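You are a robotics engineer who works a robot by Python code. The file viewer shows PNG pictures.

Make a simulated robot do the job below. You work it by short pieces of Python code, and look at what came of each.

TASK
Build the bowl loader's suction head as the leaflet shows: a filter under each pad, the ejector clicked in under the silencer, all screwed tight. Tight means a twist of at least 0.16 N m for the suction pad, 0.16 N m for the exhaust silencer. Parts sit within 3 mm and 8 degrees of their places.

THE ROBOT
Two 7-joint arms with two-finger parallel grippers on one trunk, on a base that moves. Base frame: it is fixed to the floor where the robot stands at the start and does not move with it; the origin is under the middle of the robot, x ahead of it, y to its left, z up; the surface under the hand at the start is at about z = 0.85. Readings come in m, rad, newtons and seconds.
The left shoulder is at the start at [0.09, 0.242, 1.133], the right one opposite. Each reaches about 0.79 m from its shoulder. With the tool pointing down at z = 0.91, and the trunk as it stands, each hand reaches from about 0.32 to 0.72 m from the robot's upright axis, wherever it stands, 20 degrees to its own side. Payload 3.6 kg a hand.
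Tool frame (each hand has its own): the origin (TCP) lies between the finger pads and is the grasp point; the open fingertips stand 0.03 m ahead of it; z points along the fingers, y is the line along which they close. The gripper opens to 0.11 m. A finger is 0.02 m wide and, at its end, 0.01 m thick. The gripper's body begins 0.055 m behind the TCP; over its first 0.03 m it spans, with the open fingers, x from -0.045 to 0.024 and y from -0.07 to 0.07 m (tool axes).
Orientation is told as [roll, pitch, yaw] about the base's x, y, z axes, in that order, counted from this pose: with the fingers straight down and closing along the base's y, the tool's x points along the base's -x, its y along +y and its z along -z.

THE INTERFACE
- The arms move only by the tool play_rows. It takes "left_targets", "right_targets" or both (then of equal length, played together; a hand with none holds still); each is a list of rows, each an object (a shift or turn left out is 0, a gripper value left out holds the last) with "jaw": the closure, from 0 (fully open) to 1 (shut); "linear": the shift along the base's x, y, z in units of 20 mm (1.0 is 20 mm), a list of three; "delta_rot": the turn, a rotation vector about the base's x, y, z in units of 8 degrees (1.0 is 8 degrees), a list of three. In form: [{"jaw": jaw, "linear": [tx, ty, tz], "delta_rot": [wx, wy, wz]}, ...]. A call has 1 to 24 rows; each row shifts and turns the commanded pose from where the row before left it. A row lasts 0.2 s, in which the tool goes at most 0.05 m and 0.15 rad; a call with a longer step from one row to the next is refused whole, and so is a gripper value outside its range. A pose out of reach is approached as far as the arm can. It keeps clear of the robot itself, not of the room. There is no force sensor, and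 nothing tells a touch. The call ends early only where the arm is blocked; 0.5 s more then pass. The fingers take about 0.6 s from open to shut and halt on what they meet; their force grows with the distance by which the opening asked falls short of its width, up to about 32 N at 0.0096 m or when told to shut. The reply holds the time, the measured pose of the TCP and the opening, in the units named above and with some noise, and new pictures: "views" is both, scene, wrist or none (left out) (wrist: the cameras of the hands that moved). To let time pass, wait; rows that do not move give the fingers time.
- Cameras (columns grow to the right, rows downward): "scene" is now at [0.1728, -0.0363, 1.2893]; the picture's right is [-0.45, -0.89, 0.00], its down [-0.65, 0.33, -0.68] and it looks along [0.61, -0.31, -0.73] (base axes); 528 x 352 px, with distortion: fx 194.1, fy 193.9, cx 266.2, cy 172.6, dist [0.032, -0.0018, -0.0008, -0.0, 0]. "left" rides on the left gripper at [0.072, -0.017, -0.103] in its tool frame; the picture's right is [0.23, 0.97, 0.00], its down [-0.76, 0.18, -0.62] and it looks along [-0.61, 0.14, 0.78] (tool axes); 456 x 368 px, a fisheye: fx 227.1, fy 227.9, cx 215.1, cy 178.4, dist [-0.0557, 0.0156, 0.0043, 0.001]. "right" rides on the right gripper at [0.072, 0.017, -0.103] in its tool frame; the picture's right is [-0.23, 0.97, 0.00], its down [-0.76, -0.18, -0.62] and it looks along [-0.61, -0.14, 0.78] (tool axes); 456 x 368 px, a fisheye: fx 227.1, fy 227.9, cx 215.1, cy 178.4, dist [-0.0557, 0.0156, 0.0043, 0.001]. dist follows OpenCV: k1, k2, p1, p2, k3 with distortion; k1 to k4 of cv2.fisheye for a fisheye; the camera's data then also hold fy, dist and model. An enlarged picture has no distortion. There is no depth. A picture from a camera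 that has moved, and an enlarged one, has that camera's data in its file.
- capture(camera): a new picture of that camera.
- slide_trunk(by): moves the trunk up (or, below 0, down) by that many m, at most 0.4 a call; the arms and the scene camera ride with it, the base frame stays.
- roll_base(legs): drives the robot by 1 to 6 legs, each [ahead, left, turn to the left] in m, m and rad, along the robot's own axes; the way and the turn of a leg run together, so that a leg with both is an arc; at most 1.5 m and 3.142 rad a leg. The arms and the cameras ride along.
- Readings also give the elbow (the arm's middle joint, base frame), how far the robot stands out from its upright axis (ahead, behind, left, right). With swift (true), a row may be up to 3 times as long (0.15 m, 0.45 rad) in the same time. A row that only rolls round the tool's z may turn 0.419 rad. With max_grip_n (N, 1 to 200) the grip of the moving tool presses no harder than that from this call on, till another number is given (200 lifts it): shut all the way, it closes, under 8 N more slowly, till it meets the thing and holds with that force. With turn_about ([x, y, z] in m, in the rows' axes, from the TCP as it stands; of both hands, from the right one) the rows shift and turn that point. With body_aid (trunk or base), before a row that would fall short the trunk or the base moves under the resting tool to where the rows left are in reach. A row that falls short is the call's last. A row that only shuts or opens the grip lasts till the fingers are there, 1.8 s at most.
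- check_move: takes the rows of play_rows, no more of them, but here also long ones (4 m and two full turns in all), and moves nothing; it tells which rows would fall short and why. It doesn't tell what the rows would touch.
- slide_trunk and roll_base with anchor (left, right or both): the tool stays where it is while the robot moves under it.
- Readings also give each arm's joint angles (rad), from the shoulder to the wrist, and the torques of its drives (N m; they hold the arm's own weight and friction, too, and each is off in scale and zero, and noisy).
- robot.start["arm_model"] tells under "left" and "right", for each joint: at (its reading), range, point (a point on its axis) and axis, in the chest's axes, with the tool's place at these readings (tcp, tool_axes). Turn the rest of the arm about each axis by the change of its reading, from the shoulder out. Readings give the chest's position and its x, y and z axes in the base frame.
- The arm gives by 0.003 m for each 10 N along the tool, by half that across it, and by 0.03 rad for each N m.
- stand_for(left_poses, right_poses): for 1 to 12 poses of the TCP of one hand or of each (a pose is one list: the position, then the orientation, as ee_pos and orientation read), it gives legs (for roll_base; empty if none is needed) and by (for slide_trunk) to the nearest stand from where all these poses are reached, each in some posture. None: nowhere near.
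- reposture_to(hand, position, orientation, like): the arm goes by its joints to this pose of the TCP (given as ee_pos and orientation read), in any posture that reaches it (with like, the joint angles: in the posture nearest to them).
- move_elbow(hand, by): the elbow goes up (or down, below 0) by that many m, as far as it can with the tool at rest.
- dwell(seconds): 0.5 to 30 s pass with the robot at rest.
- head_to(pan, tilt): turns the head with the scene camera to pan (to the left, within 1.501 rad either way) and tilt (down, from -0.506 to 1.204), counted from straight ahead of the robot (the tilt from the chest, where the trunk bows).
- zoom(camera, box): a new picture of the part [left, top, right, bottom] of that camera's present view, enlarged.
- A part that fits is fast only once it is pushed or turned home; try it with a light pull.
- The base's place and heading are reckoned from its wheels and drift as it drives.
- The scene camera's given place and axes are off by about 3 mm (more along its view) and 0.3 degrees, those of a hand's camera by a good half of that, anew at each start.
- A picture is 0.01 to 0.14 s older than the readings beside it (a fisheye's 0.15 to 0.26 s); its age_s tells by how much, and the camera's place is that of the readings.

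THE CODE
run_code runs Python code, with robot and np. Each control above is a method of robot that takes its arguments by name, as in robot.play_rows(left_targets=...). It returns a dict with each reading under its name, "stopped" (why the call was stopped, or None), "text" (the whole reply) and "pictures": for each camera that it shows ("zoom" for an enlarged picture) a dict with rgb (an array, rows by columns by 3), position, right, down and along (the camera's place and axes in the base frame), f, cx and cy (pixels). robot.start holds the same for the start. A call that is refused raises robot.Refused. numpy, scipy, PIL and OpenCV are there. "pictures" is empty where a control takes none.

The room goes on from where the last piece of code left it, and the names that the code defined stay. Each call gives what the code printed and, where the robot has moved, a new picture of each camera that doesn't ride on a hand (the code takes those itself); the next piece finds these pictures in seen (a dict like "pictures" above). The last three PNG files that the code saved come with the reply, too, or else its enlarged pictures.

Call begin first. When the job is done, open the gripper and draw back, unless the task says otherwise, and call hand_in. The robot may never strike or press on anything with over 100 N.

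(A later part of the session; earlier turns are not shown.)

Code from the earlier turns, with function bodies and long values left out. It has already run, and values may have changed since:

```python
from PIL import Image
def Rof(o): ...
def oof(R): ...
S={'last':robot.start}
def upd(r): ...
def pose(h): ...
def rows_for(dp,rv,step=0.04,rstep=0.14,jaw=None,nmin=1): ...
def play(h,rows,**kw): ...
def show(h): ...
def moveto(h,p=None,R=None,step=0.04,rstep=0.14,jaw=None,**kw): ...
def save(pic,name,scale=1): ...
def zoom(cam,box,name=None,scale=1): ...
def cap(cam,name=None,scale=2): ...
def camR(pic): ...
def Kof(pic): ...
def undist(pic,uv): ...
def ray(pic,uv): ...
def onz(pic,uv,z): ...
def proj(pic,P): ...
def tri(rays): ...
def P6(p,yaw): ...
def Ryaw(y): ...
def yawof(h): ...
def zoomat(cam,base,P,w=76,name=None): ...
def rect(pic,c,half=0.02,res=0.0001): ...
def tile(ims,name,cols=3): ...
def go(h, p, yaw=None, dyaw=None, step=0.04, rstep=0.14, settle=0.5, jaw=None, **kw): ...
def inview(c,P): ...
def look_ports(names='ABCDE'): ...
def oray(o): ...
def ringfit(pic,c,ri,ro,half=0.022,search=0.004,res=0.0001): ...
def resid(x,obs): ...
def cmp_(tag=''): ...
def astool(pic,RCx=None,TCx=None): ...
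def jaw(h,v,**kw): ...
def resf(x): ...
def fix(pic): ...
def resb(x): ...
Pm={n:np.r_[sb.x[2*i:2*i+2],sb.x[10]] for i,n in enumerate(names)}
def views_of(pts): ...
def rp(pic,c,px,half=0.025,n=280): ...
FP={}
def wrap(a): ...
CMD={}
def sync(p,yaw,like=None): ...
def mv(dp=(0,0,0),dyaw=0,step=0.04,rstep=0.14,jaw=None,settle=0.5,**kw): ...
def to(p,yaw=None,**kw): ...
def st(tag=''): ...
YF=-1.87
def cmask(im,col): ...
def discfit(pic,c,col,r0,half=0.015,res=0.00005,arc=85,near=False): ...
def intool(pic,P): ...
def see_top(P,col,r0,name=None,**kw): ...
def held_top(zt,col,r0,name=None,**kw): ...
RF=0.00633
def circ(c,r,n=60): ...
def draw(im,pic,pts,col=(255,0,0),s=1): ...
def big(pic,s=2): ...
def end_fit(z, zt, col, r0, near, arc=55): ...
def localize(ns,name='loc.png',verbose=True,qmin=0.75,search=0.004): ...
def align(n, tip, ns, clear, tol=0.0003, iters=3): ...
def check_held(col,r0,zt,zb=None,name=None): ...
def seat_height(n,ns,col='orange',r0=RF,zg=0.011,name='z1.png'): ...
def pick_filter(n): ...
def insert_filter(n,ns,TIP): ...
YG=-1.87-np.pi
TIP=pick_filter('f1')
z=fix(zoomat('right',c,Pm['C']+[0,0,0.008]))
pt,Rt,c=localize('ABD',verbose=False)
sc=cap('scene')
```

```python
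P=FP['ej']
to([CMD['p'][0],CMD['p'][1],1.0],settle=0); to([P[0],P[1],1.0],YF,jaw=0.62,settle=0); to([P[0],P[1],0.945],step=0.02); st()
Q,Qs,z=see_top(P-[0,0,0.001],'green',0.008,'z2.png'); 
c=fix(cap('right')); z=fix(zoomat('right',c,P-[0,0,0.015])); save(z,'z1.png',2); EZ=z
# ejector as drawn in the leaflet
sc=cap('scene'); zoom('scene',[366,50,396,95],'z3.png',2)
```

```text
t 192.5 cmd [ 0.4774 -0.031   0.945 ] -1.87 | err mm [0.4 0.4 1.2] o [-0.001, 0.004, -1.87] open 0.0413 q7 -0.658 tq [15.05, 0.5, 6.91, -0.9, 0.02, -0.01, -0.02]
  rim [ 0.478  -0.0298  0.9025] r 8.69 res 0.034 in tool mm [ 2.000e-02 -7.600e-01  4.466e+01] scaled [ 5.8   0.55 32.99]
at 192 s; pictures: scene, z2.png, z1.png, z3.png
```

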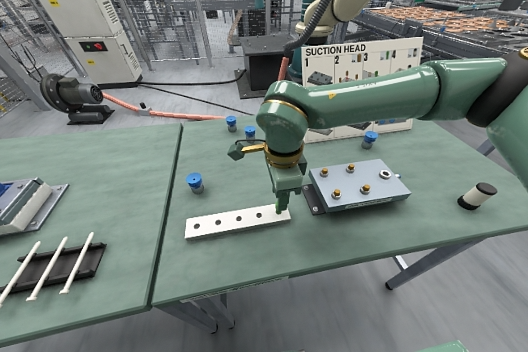

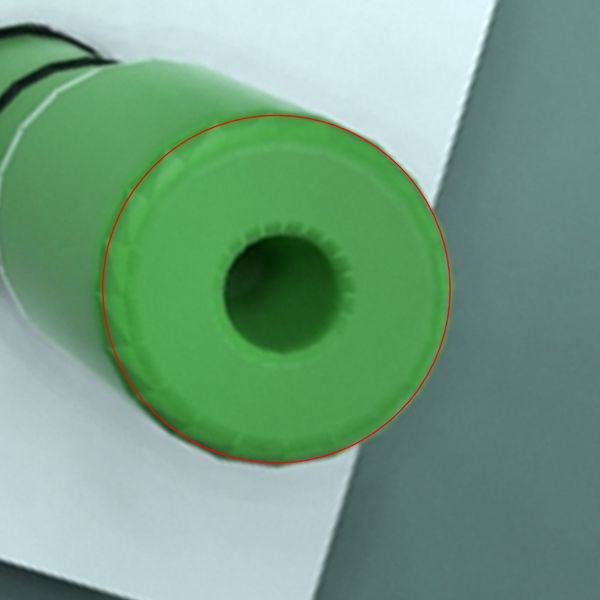

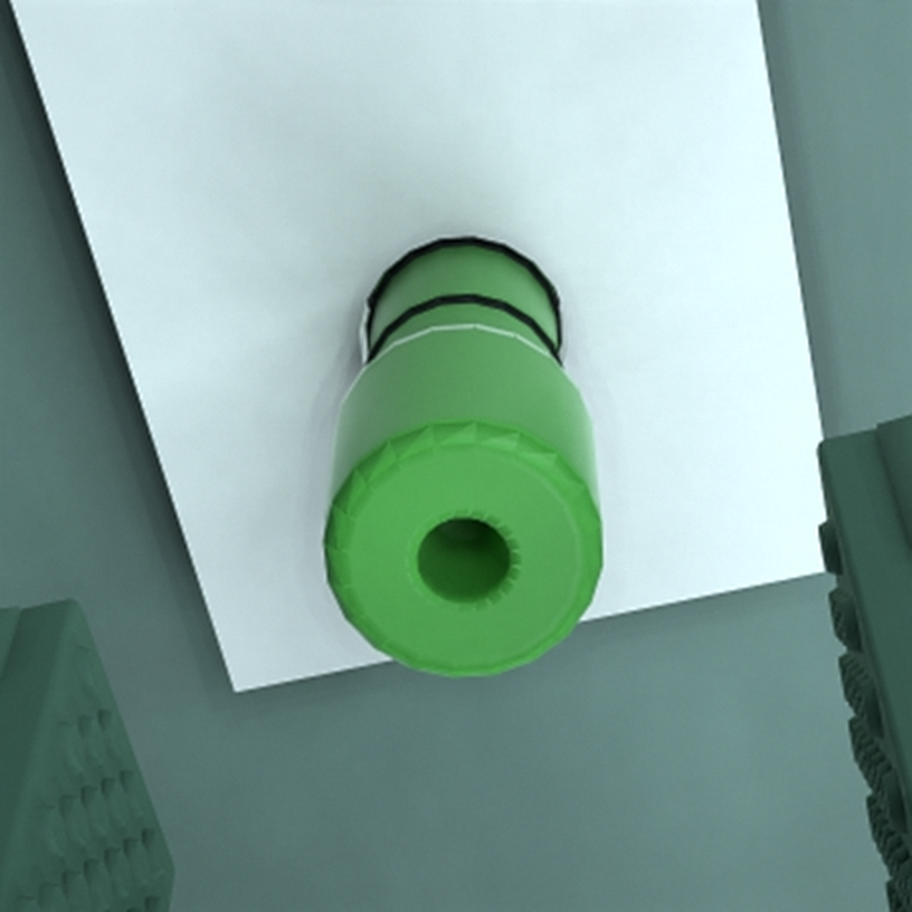

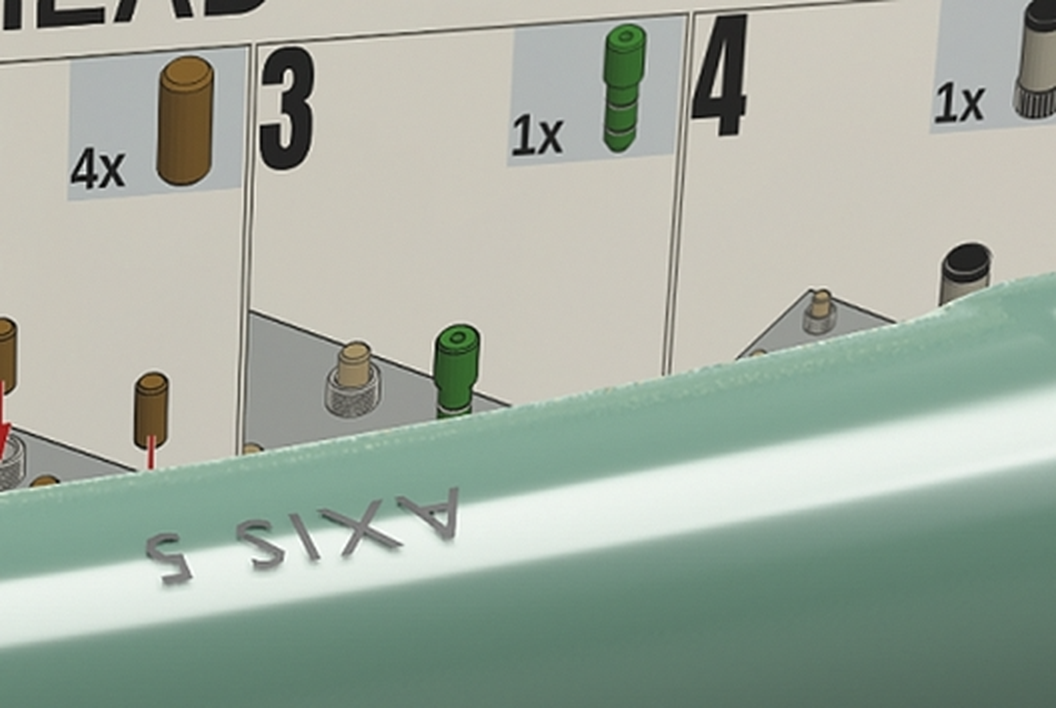

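```python
RE=0.00862; rim=P-[0,0,0.0015]
Q,Qs,z=see_top(rim,'green',RE); v=intool(z,Qs)
mv(z['Rt']@(v-[0,0,0.027]),step=0.006)
Q,Qs,z=see_top(rim,'green',RE); v=intool(z,Qs); assert np.linalg.norm(v-[0,0,0.027])<0.003
mv(z['Rt']@(v-[0,0,0.018]),step=0.003); st()
Q,Qs,z=see_top(rim,'green',RE); v=intool(z,Qs); assert np.linalg.norm(v-[0,0,0.018])<0.002
jaw('right',1.0,max_grip_n=200); upd(robot.dwell(seconds=0.5)); st('gripped')
t,z=check_held('green',RE,v[2],v[2]+0.03)
mv([0,0,0.02],step=0.004,settle=0); mv([0,0,0.03],step=0.01)
t,z=check_held('green',RE,v[2],v[2]+0.04,'z1.png'); VE=v
sc=cap('scene'); save(zoomat('scene',sc,CMD['p']-[0,0,0.05],w=60),'z2.png',2)
```

```text
rim [ 0.4778 -0.03    0.902 ] r 8.71 res 0.036 in tool mm [-0.18 -0.84 45.16] scaled [ 0.59 -0.67 43.62]
  rim [ 0.4772 -0.029   0.902 ] r 8.65 res 0.039 in tool mm [-0.64 -0.33 28.35] scaled [-0.38 -0.27 27.89]
 t 195.5 cmd [ 0.4766 -0.0304  0.9185] -1.87 | err mm [ 0.9 -0.3  2.3] o [-0.001, 0.004, -1.87] open 0.0413 q7 -0.63 tq [14.89, 0.08, 6.9, -0.41, 0.04, 0.06, -0.04]
  rim [ 0.4765 -0.0283  0.902 ] r 8.63 res 0.038 in tool mm [-0.21 -0.19 18.42] scaled [-0.11 -0.16 18.25]
gripped t 196.6 cmd [ 0.4766 -0.0304  0.9185] -1.87 | err mm [ 1.4 -0.4  2. ] o [-0.003, 0.004, -1.87] open 0.0168 q7 -0.632 tq [14.64, -0.49, 6.28, -0.4, 0.01, 0.07, -0.04]
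  held top [-0.38  0.11 18.25]
  held top [-0.4   0.1  18.25]
at 200 s; pictures: scene, z1.png, z2.png
```

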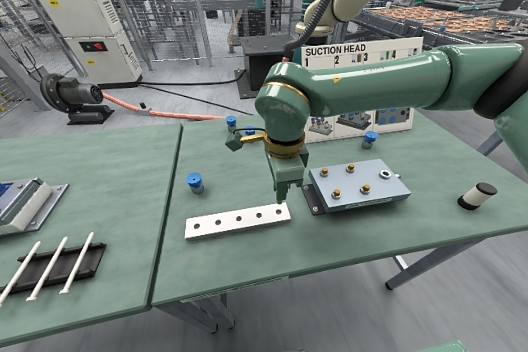

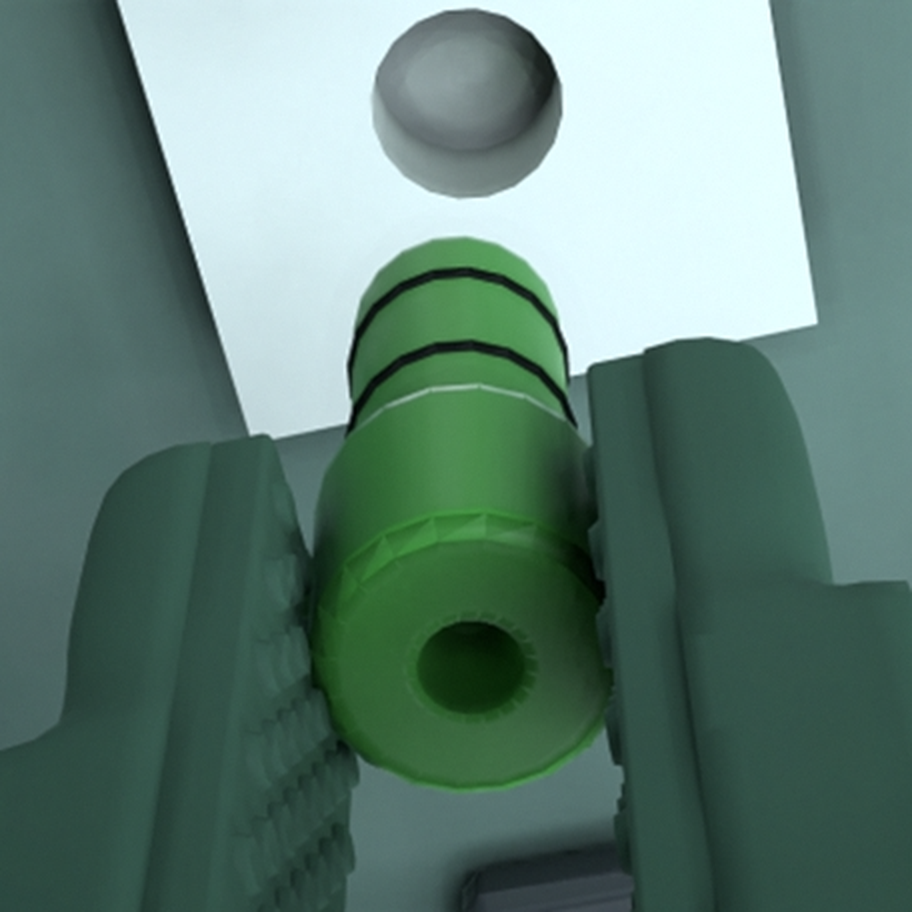

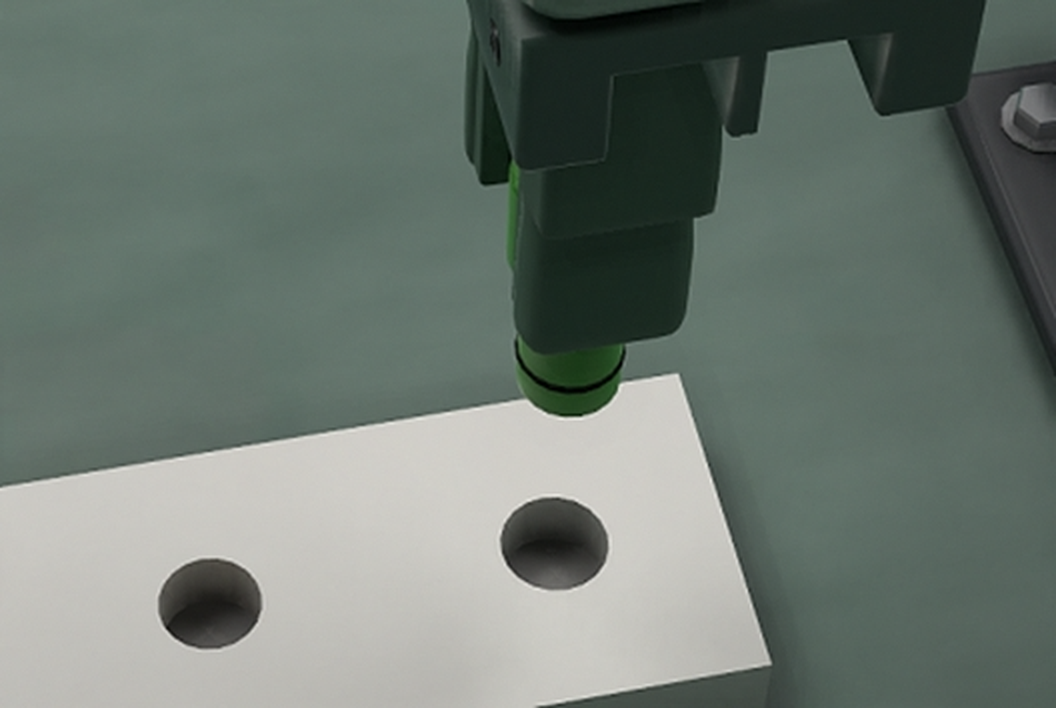

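```python
zt_=astool(z); im=big(z)
for zz,rr,col in [(0.01825,RE,(255,0,0)),(0.0345,RE,(255,0,0)),(0.0445,0.0072,(255,255,0)),(0.055,0.0072,(255,255,0)),(0.0605,0.0069,(0,0,255))]:
    draw(im,zt_,circ([-0.0004,0.0001,zz],rr),col,2)
Image.fromarray(im).save('z3.png')
to([CMD['p'][0],CMD['p'][1],1.02],settle=0); to([Pm['E'][0],Pm['E'][1],1.02],settle=0); to([Pm['E'][0],Pm['E'][1],0.995],step=0.01); st()
pt,Rt,c=localize('ABCDE')
z=fix(zoomat('right',c,Pm['E']+[0,0,0.025])); save(z,'z1.png',2)
sc=cap('scene'); zs=zoomat('scene',sc,Pm['E']+[0,0,0.025],w=60); save(zs,'z2.png',2)
```

```text
t 204.0 cmd [ 0.42   -0.3194  0.995 ] -1.87 | err mm [1.1 0.8 0. ] o [-0.003, 0.004, -1.87] open 0.0166 q7 -1.588 tq [11.26, -4.51, 6.81, -0.88, 0.02, 0.06, 0.0]
  loc [('B', np.float64(1.9)), ('D', np.float64(1.36)), ('E', np.float64(1.25))] pt [ 0.4208 -0.3177  0.997 ] o [ 1.0000e-04  1.6000e-03 -1.8679e+00] cost 0.8 pt-cmd [0.8 1.7 2. ]
at 204 s; pictures: scene, loc.png, z1.png, z2.png
```

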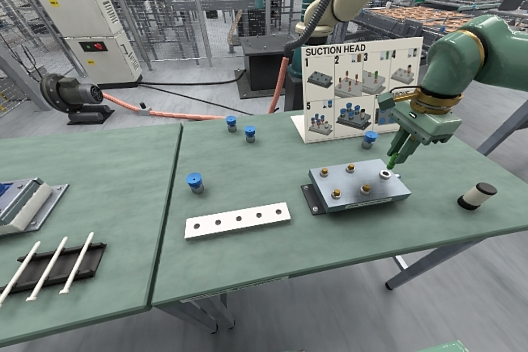

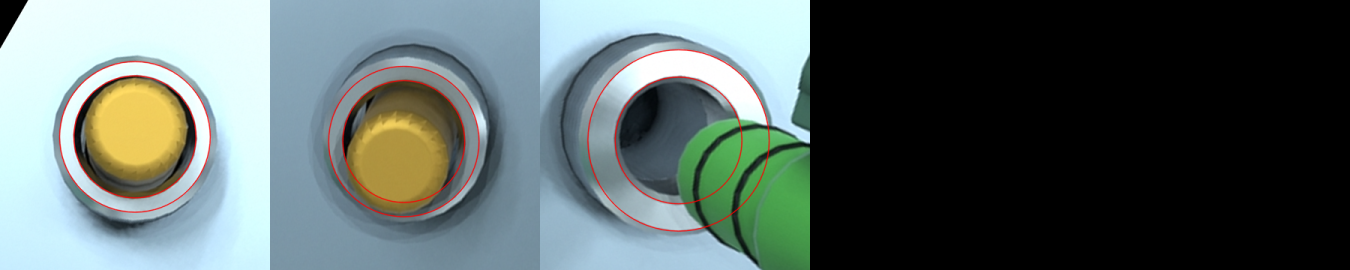

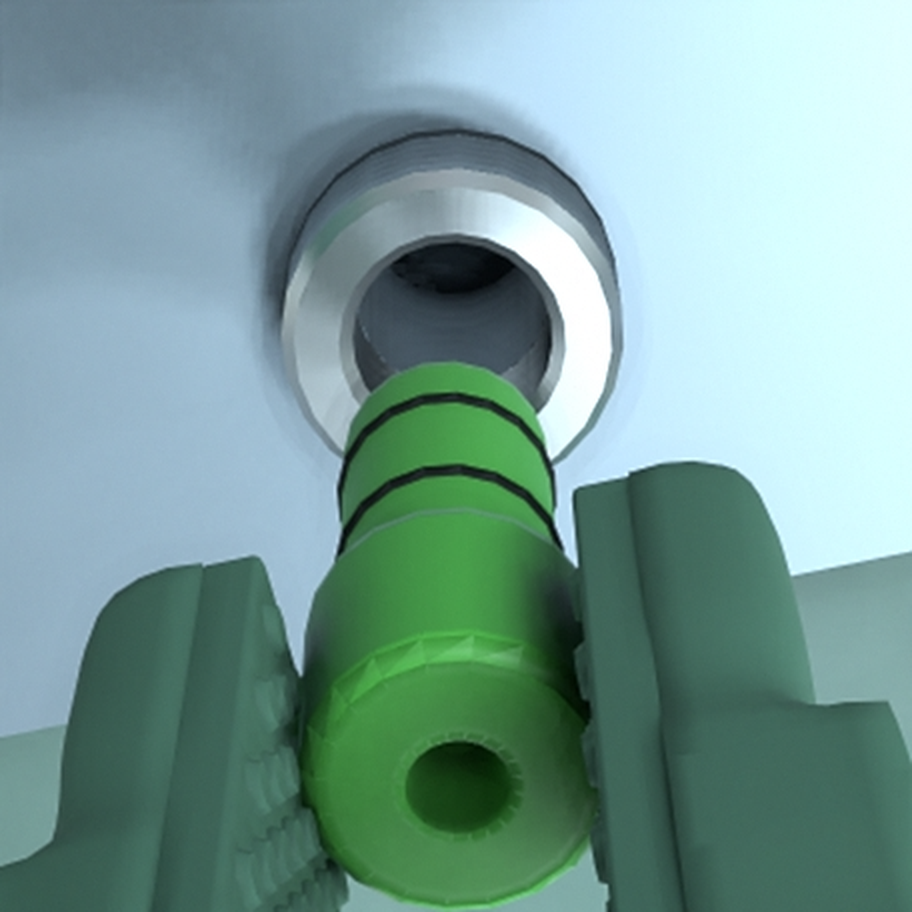

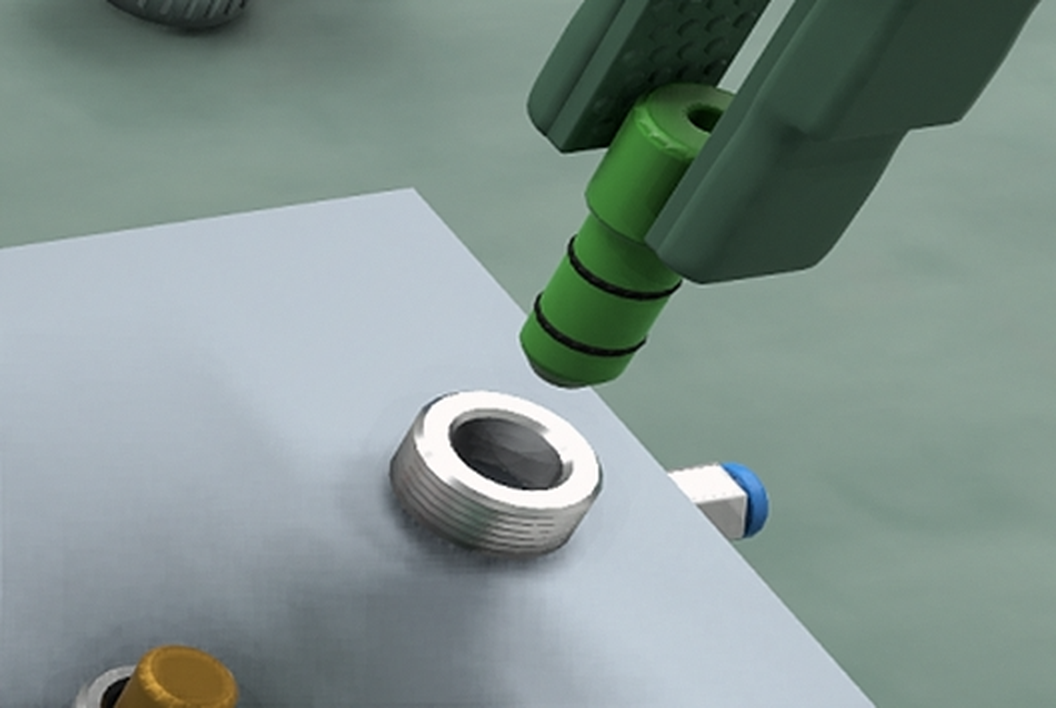

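View /workdir/runs/start0/z3.png

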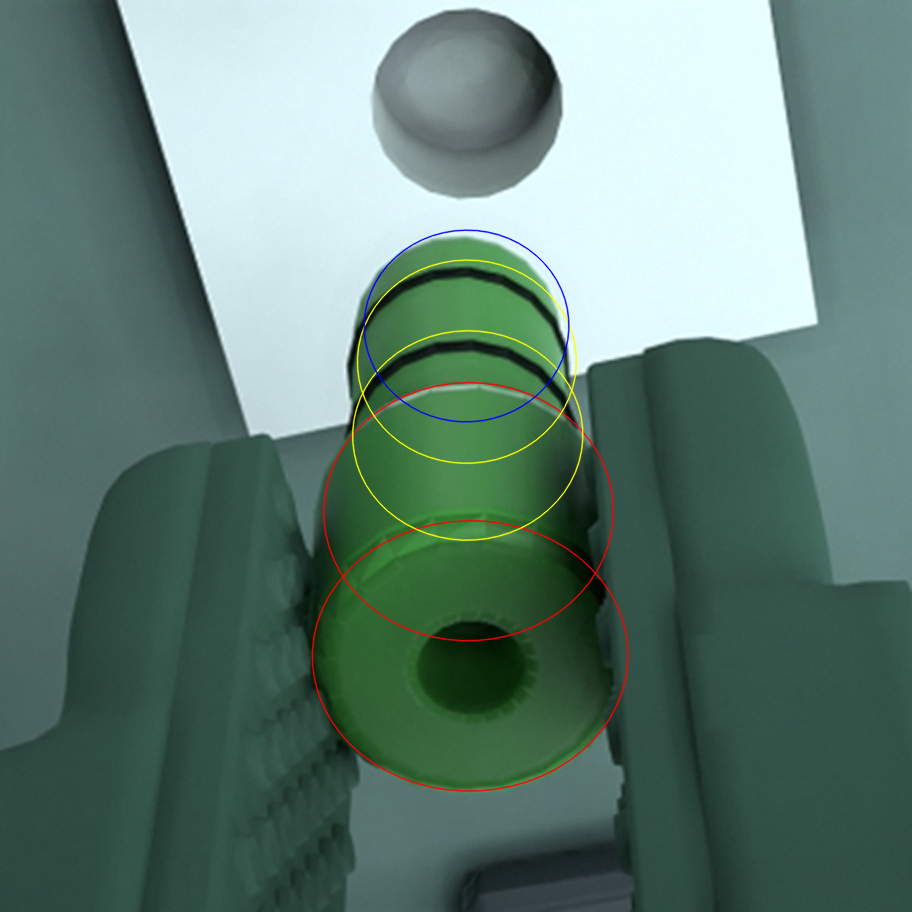

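```python
TIP=np.array([-0.0004,-0.00045,0.064])
e,pt,Rt=align('E',TIP,'ABCDE',0.003,tol=0.0005,iters=2)
sc=cap('scene'); ims=[zoomat('scene',sc,Pm['E']+[0,0,0.02],w=60)['rgb']]
def rep(ns='BD'):
    pt,Rt,c=localize(ns,verbose=False,name=None); tp=pt+Rt@TIP-Pm['E']
    cc=cap('right'); z=fix(zoomat('right',astool(cc),[0,0,0.035])); t=end_fit(z,VE[2],'green',RE,False,45)
    print('tip-port',np.round(tp*1000,2),'pt-cmd',np.round((pt-CMD['p'])*1000,1),'held',np.round(t[:2]*1000,2),S['last']['right_joint torques'][:4]); return tp,z
for i in range(5):
    mv([0,0,-0.004],step=0.002); tp,z=rep()
    if i in (0,1,4): ims.append(zoomat('scene',sc,Pm['E']+[0,0,0.02],w=60)['rgb'])
tile(ims,'z2.png',2); save(z,'z1.png',2)
```

```text
loc [('B', np.float64(1.9)), ('D', np.float64(1.32)), ('E', np.float64(1.23))] pt [ 0.4208 -0.3178  0.997 ] o [ 1.000e-04  1.600e-03 -1.868e+00] cost 0.8 pt-cmd [0.8 1.7 2. ]
  err mm [ -0.33  -1.5  -15.8 ]
  loc [('B', np.float64(1.9)), ('D', np.float64(1.3)), ('E', np.float64(1.14))] pt [ 0.4204 -0.3204  0.9812] o [ 1.4000e-03  3.3000e-03 -1.8687e+00] cost 0.5 pt-cmd [0.8 0.5 2.1]
  err mm [-0.08  1.04 -0.1 ]
  loc [('B', np.float64(1.9)), ('D', np.float64(1.29)), ('E', np.float64(1.08))] pt [ 0.4206 -0.3192  0.9808] o [ 5.0000e-04  3.0000e-03 -1.8686e+00] cost 1.1 pt-cmd [1.  0.7 1.7]
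  err mm [-0.13 -0.18  0.35]
tip-port [ 0.39  0.26 -0.97] pt-cmd [1.2 0.8 2.1] held [-0.28 -0.03] [11.94, -3.76, 6.7, -1.51]
tip-port [-0.18  0.17 -4.88] pt-cmd [0.6 0.6 2.2] held [-0.28 -0.02] [11.64, -3.63, 6.69, -0.75]
tip-port [-0.42  0.46 -9.58] pt-cmd [0.3 1.  1.5] held [-0.29  0.01] [10.96, -2.98, 6.95, -0.97]
tip-port [ -0.36   0.46 -13.25] pt-cmd [0.5 1.  1.8] held [-0.3   0.01] [11.44, -3.54, 7.0, -0.68]
tip-port [ -0.36   0.17 -16.76] pt-cmd [0.4 0.6 2.3] held [-0.29  0.01] [10.46, -2.63, 6.4, -1.11]
at 213 s; pictures: scene, loc.png, z2.png, z1.png
```

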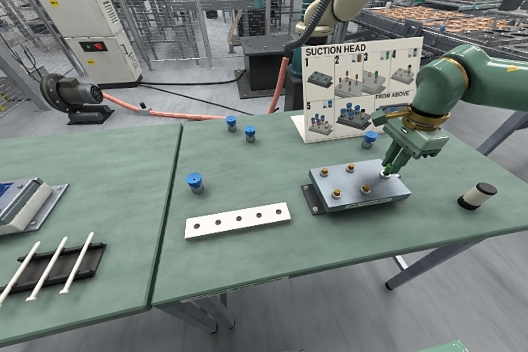

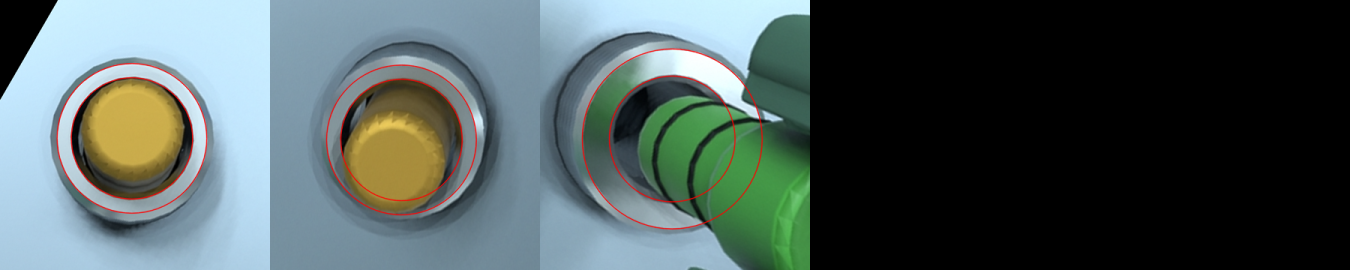

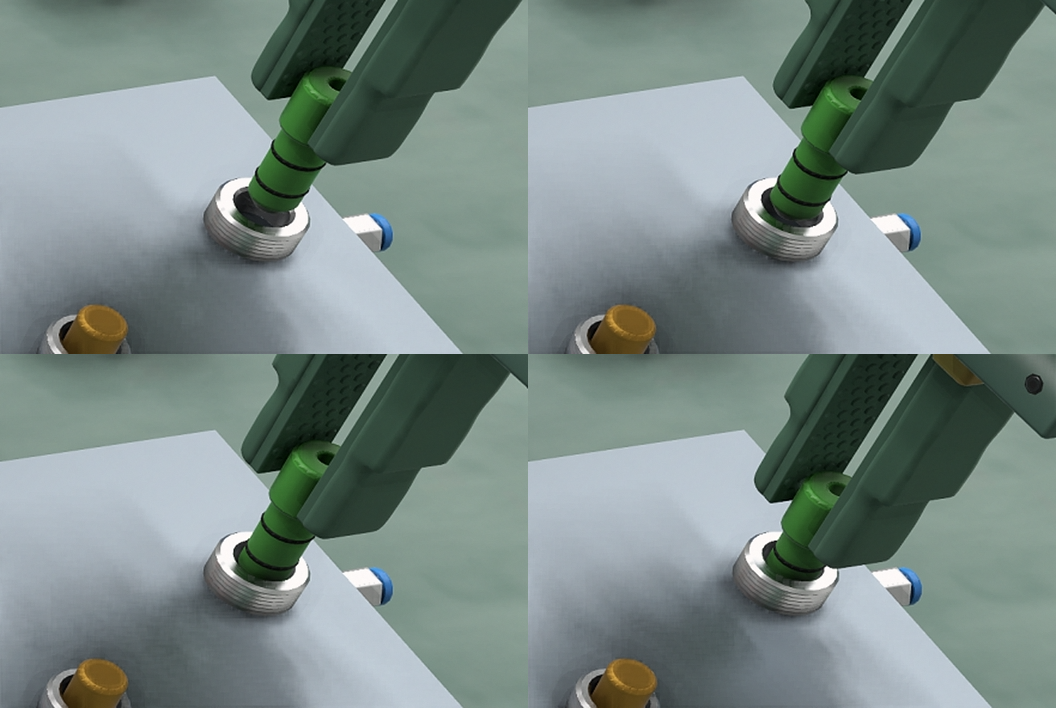

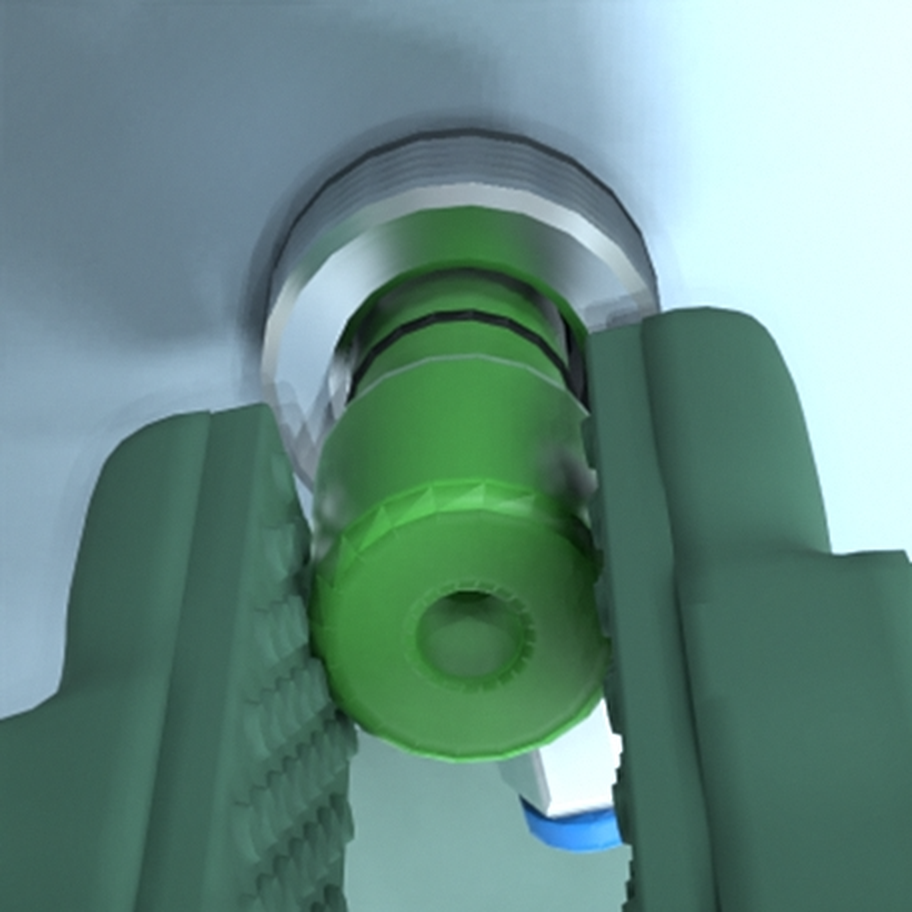

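```python
ims=[]
for i in range(9):
    mv([0,0,-0.002],step=0.001); tp,z=rep()
    give=(tp[2]+Pm['E'][2]+0.064-CMD['p'][2])-0.002
    if i in (2,4,6): ims.append(zoomat('scene',sc,Pm['E']+[0,0,0.01],w=50)['rgb'])
    if give>0.005: break
ims.append(zoomat('scene',sc,Pm['E']+[0,0,0.01],w=50)['rgb'])
tile(ims,'z2.png',2); save(z,'z1.png',2)
```

```text
tip-port [ -0.51   0.35 -19.6 ] pt-cmd [0.3 0.8 1.5] held [-0.29  0.01] [11.16, -3.74, 7.51, -0.7]
tip-port [ -0.05   0.18 -21.03] pt-cmd [0.7 0.7 2. ] held [-0.29  0.01] [11.28, -3.02, 7.13, -1.03]
tip-port [-1.000e-02  3.400e-01 -2.373e+01] pt-cmd [0.8 0.8 1.3] held [-0.27  0.03] [11.6, -3.65, 6.83, -0.66]
tip-port [  0.2    0.03 -25.06] pt-cmd [1.  0.5 2. ] held [-0.25  0.04] [11.52, -2.86, 6.64, -0.95]
tip-port [ -0.36   0.3  -27.  ] pt-cmd [0.6 0.8 2. ] held [-0.25  0.04] [11.59, -3.68, 6.91, -0.88]
tip-port [  0.06   0.73 -28.56] pt-cmd [0.6 1.3 2.5] held [-0.27  0.04] [10.2, -3.24, 5.76, -0.83]
tip-port [  0.04   0.73 -28.57] pt-cmd [0.7 1.2 4.5] held [-0.27  0.03] [9.33, -2.84, 4.85, -1.46]
tip-port [  0.03   0.73 -28.59] pt-cmd [0.7 1.3 6.5] held [-0.27  0.03] [7.84, -2.76, 3.66, -0.67]
tip-port [  0.03   0.74 -28.59] pt-cmd [0.6 1.4 8.5] held [-0.27  0.02] [5.94, -2.62, 2.3, -0.44]
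at 223 s; pictures: scene, z2.png, z1.png
```

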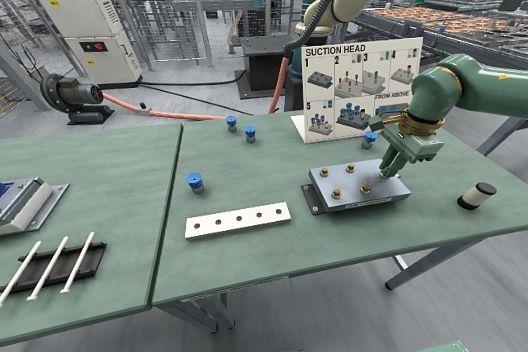

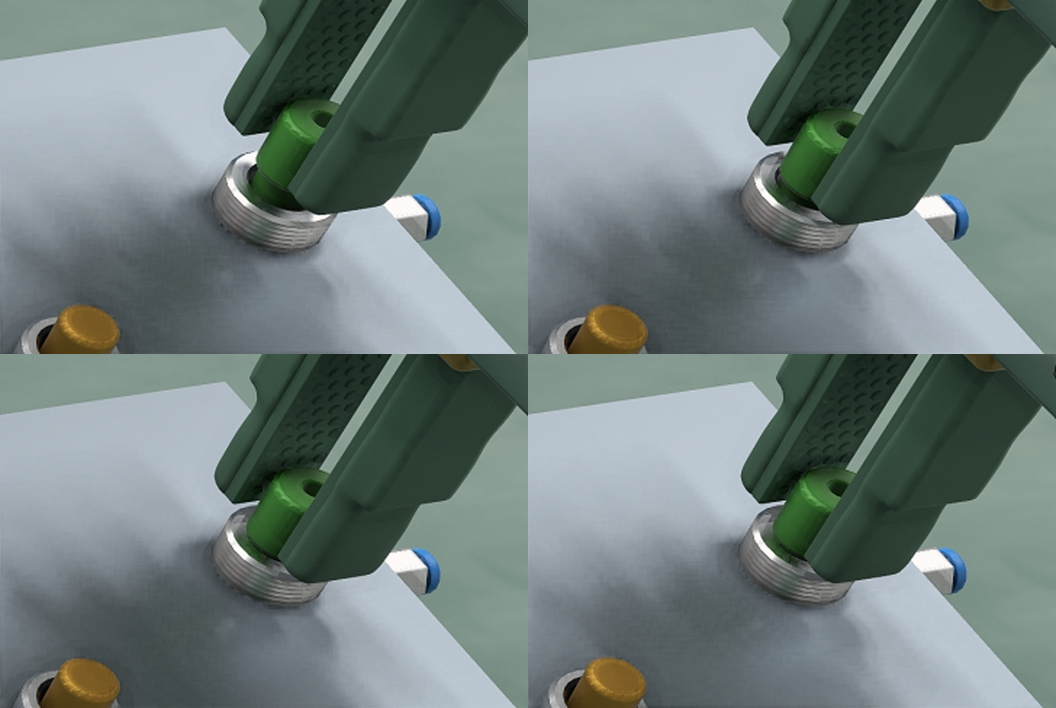

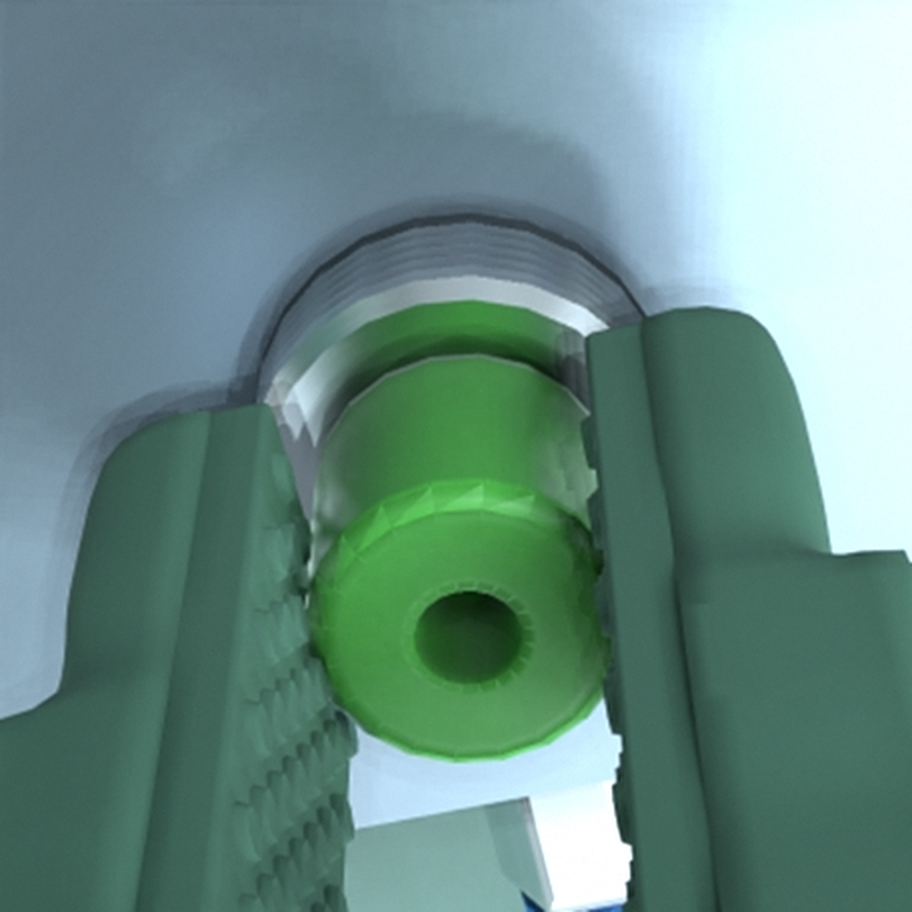

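```python
for i in range(2):
    mv([0,0,-0.0015],step=0.001); tp,z=rep()
print('pull')
mv([0,0,0.008],step=0.002); tp,z=rep()
for i in range(4):
    mv([0,0,0.001],step=0.001); tp,z=rep()
save(zoomat('scene',sc,Pm['E']+[0,0,0.01],w=50),'z2.png',2); save(z,'z1.png',2)
```

```text
tip-port [  0.04   0.73 -28.64] pt-cmd [0.6 1.4 9.9] held [-0.28  0.02] [4.56, -2.85, 0.7, -0.34]
tip-port [ 2.000e-02  7.700e-01 -2.867e+01] pt-cmd [ 0.6  1.5 11.4] held [-0.28  0.02] [4.04, -3.27, 0.8, -0.31]
pull
tip-port [ 1.000e-02  7.500e-01 -2.859e+01] pt-cmd [0.6 1.2 3.5] held [-0.28  0.03] [10.01, -2.41, 5.57, -1.41]
tip-port [-2.000e-02  7.600e-01 -2.858e+01] pt-cmd [0.6 1.2 2.5] held [-0.28  0.02] [10.62, -2.58, 6.34, -1.39]
tip-port [ 2.000e-02  7.100e-01 -2.859e+01] pt-cmd [0.7 1.2 1.5] held [-0.28  0.03] [11.42, -2.86, 6.97, -1.7]
tip-port [  0.     0.72 -28.58] pt-cmd [0.7 1.2 0.5] held [-0.28  0.02] [12.16, -2.51, 7.57, -1.53]
tip-port [-2.000e-02  7.200e-01 -2.857e+01] pt-cmd [ 0.7  1.1 -0.5] held [-0.27  0.02] [12.86, -2.59, 7.69, -1.85]
at 230 s; pictures: scene, z2.png, z1.png
```

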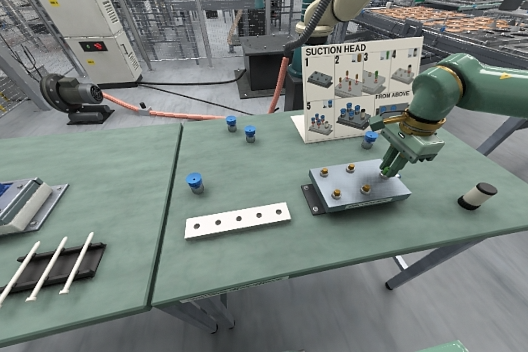

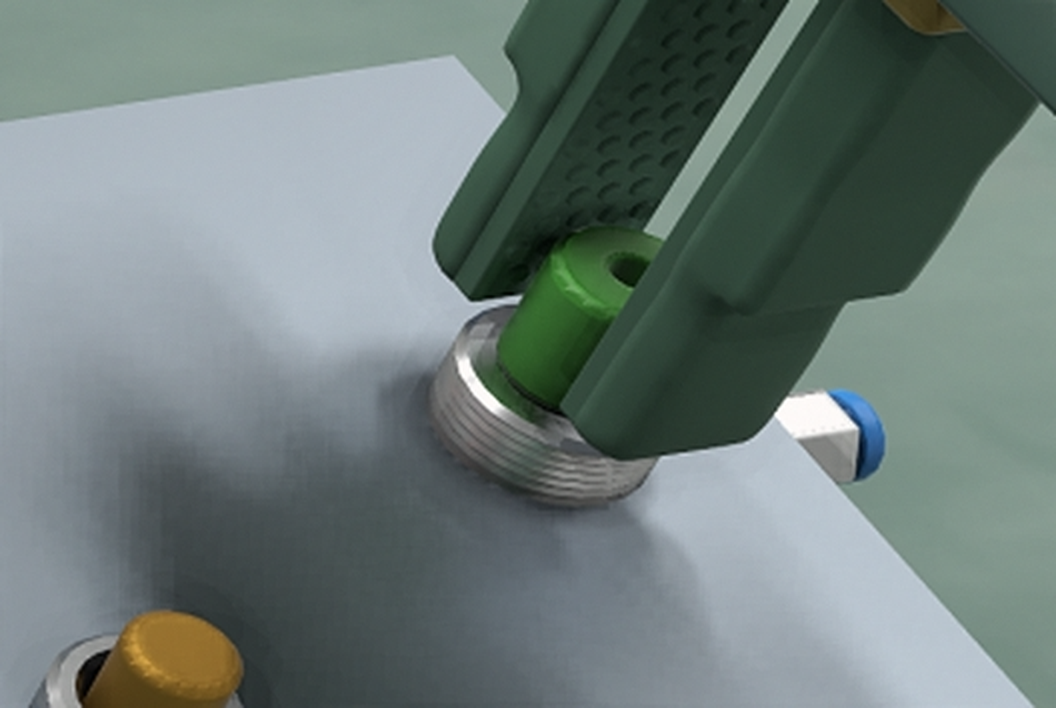

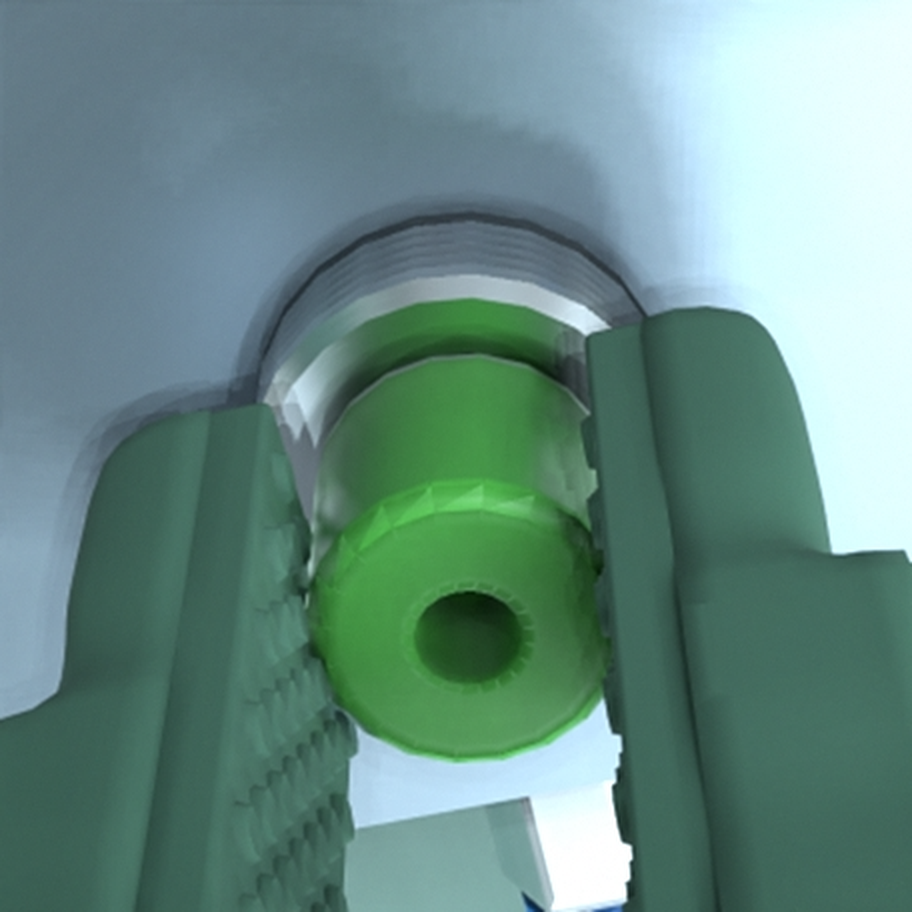

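```python
mv([0,0,0.0012],step=0.001); tp,z=rep()
mv([0,0,-0.005],step=0.002); tp,z=rep()
mv([0,0,0.0015],step=0.002)
jaw('right',0.6); upd(robot.dwell(seconds=0.5))
z=seat_height('E','BD',col='green',r0=RE,zg=0.017)
mv([0,0,0.06],step=0.02)
sc=cap('scene'); save(zoomat('scene',sc,Pm['E']+[0,0,0.01],w=50),'z2.png',2)
for uv,zz in [((468,204),0.85),((486,188),0.915),((486,188),0.92)]: print(np.round(onz(sc,uv,zz),4))
```

```text
tip-port [ -0.04   0.73 -28.59] pt-cmd [ 0.8  1.1 -1.7] held [-0.27  0.03] [13.42, -2.73, 8.9, -1.99]
tip-port [ -0.05   0.73 -28.6 ] pt-cmd [0.7 1.2 3.2] held [-0.27  0.03] [10.04, -2.69, 5.11, -1.36]
  loc [('D', np.float64(1.29))] pt [ 0.4198 -0.3194  0.9496] o [-0.     -0.0038 -1.8691] cost 0.1 pt-cmd [0.3 0.5 1.8]
  rim above port (axis) mm [ 0.07 -0.04 16.7 ] (scale) [1.10e-01 1.00e-02 1.68e+01]
[ 0.2745 -0.5007  0.85  ]
[ 0.278  -0.4971  0.915 ]
[ 0.2776 -0.4889  0.92  ]
at 236 s; pictures: scene, z1.png, z2.png
```

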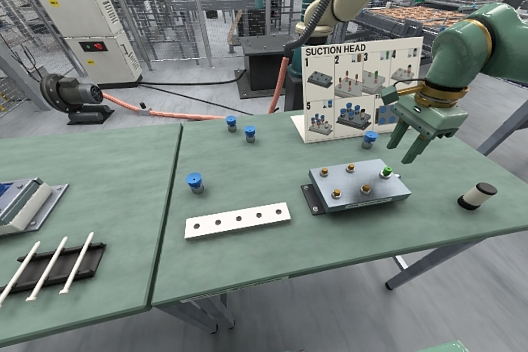

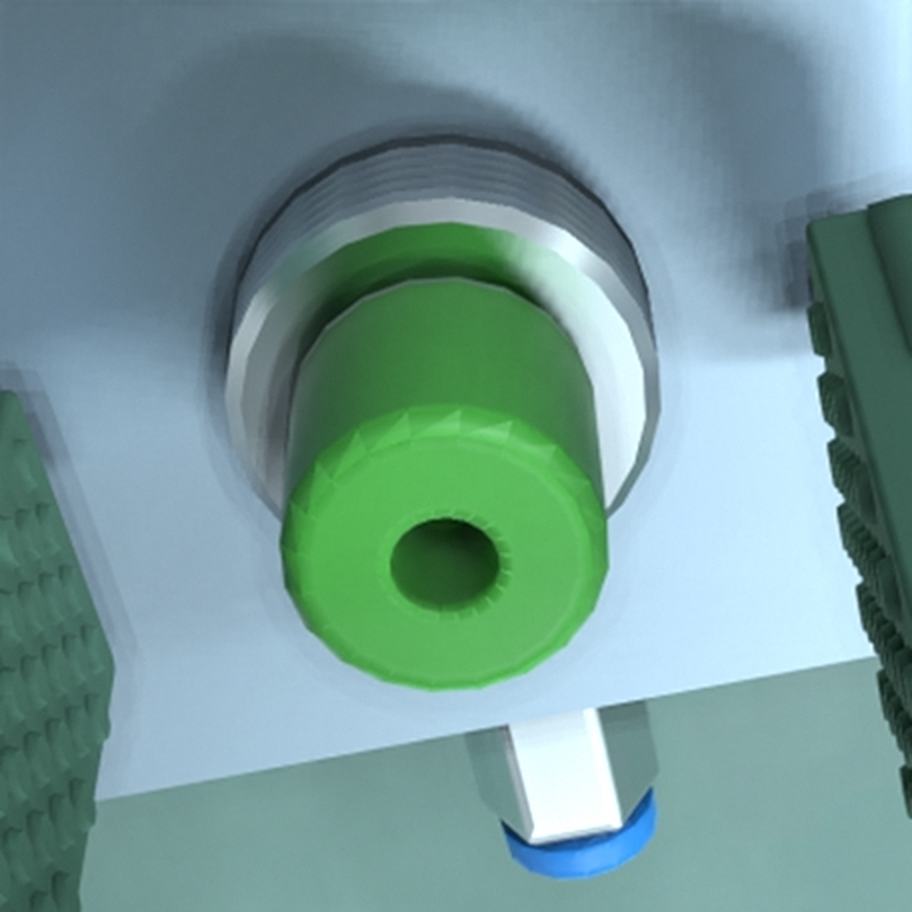

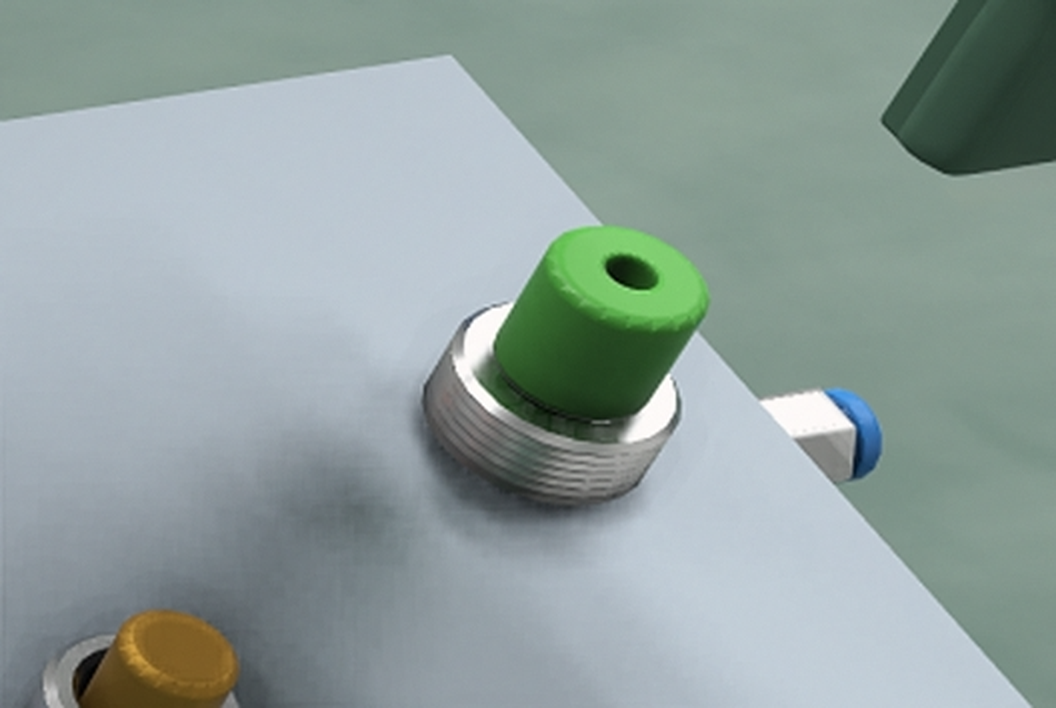

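```python
SP=np.array([0.277,-0.498,0.914])
mv([0,0,0.02],jaw=0.3,settle=0)
to([SP[0],SP[1],1.0],-2.3,settle=0.5); st()
c=fix(cap('right','r.png')); S1=fix(zoomat('right',c,SP-[0,0,0.025],w=100))
to([SP[0],SP[1],1.0],-2.3-2.6); st()
c=fix(cap('right')); S2=fix(zoomat('right',c,SP-[0,0,0.025],w=100))
tile([rect(S1,SP,0.035,0.0001),rect(S2,SP,0.035,0.0001)],'z1.png',2)
tile([big(S1,1.5),big(S2,1.5)],'z2.png',2)
```

```text
t 239.2 cmd [ 0.277 -0.498  1.   ] -2.3 | err mm [0.8 0.  1.6] o [0.003, -0.003, -2.298] open 0.0765 q7 -2.0 tq [6.36, -8.31, 6.6, 0.24, 0.0, 0.07, -0.03]
 t 243.8 cmd [ 0.277 -0.498  1.   ] 1.383 | err mm [ 0.2 -0.6  1.3] o [0.004, 0.002, 1.384] open 0.0765 q7 0.593 tq [6.61, -6.45, 6.42, 0.23, 0.0, 0.1, -0.14]
at 244 s; pictures: scene, r.png, z1.png, z2.png
```

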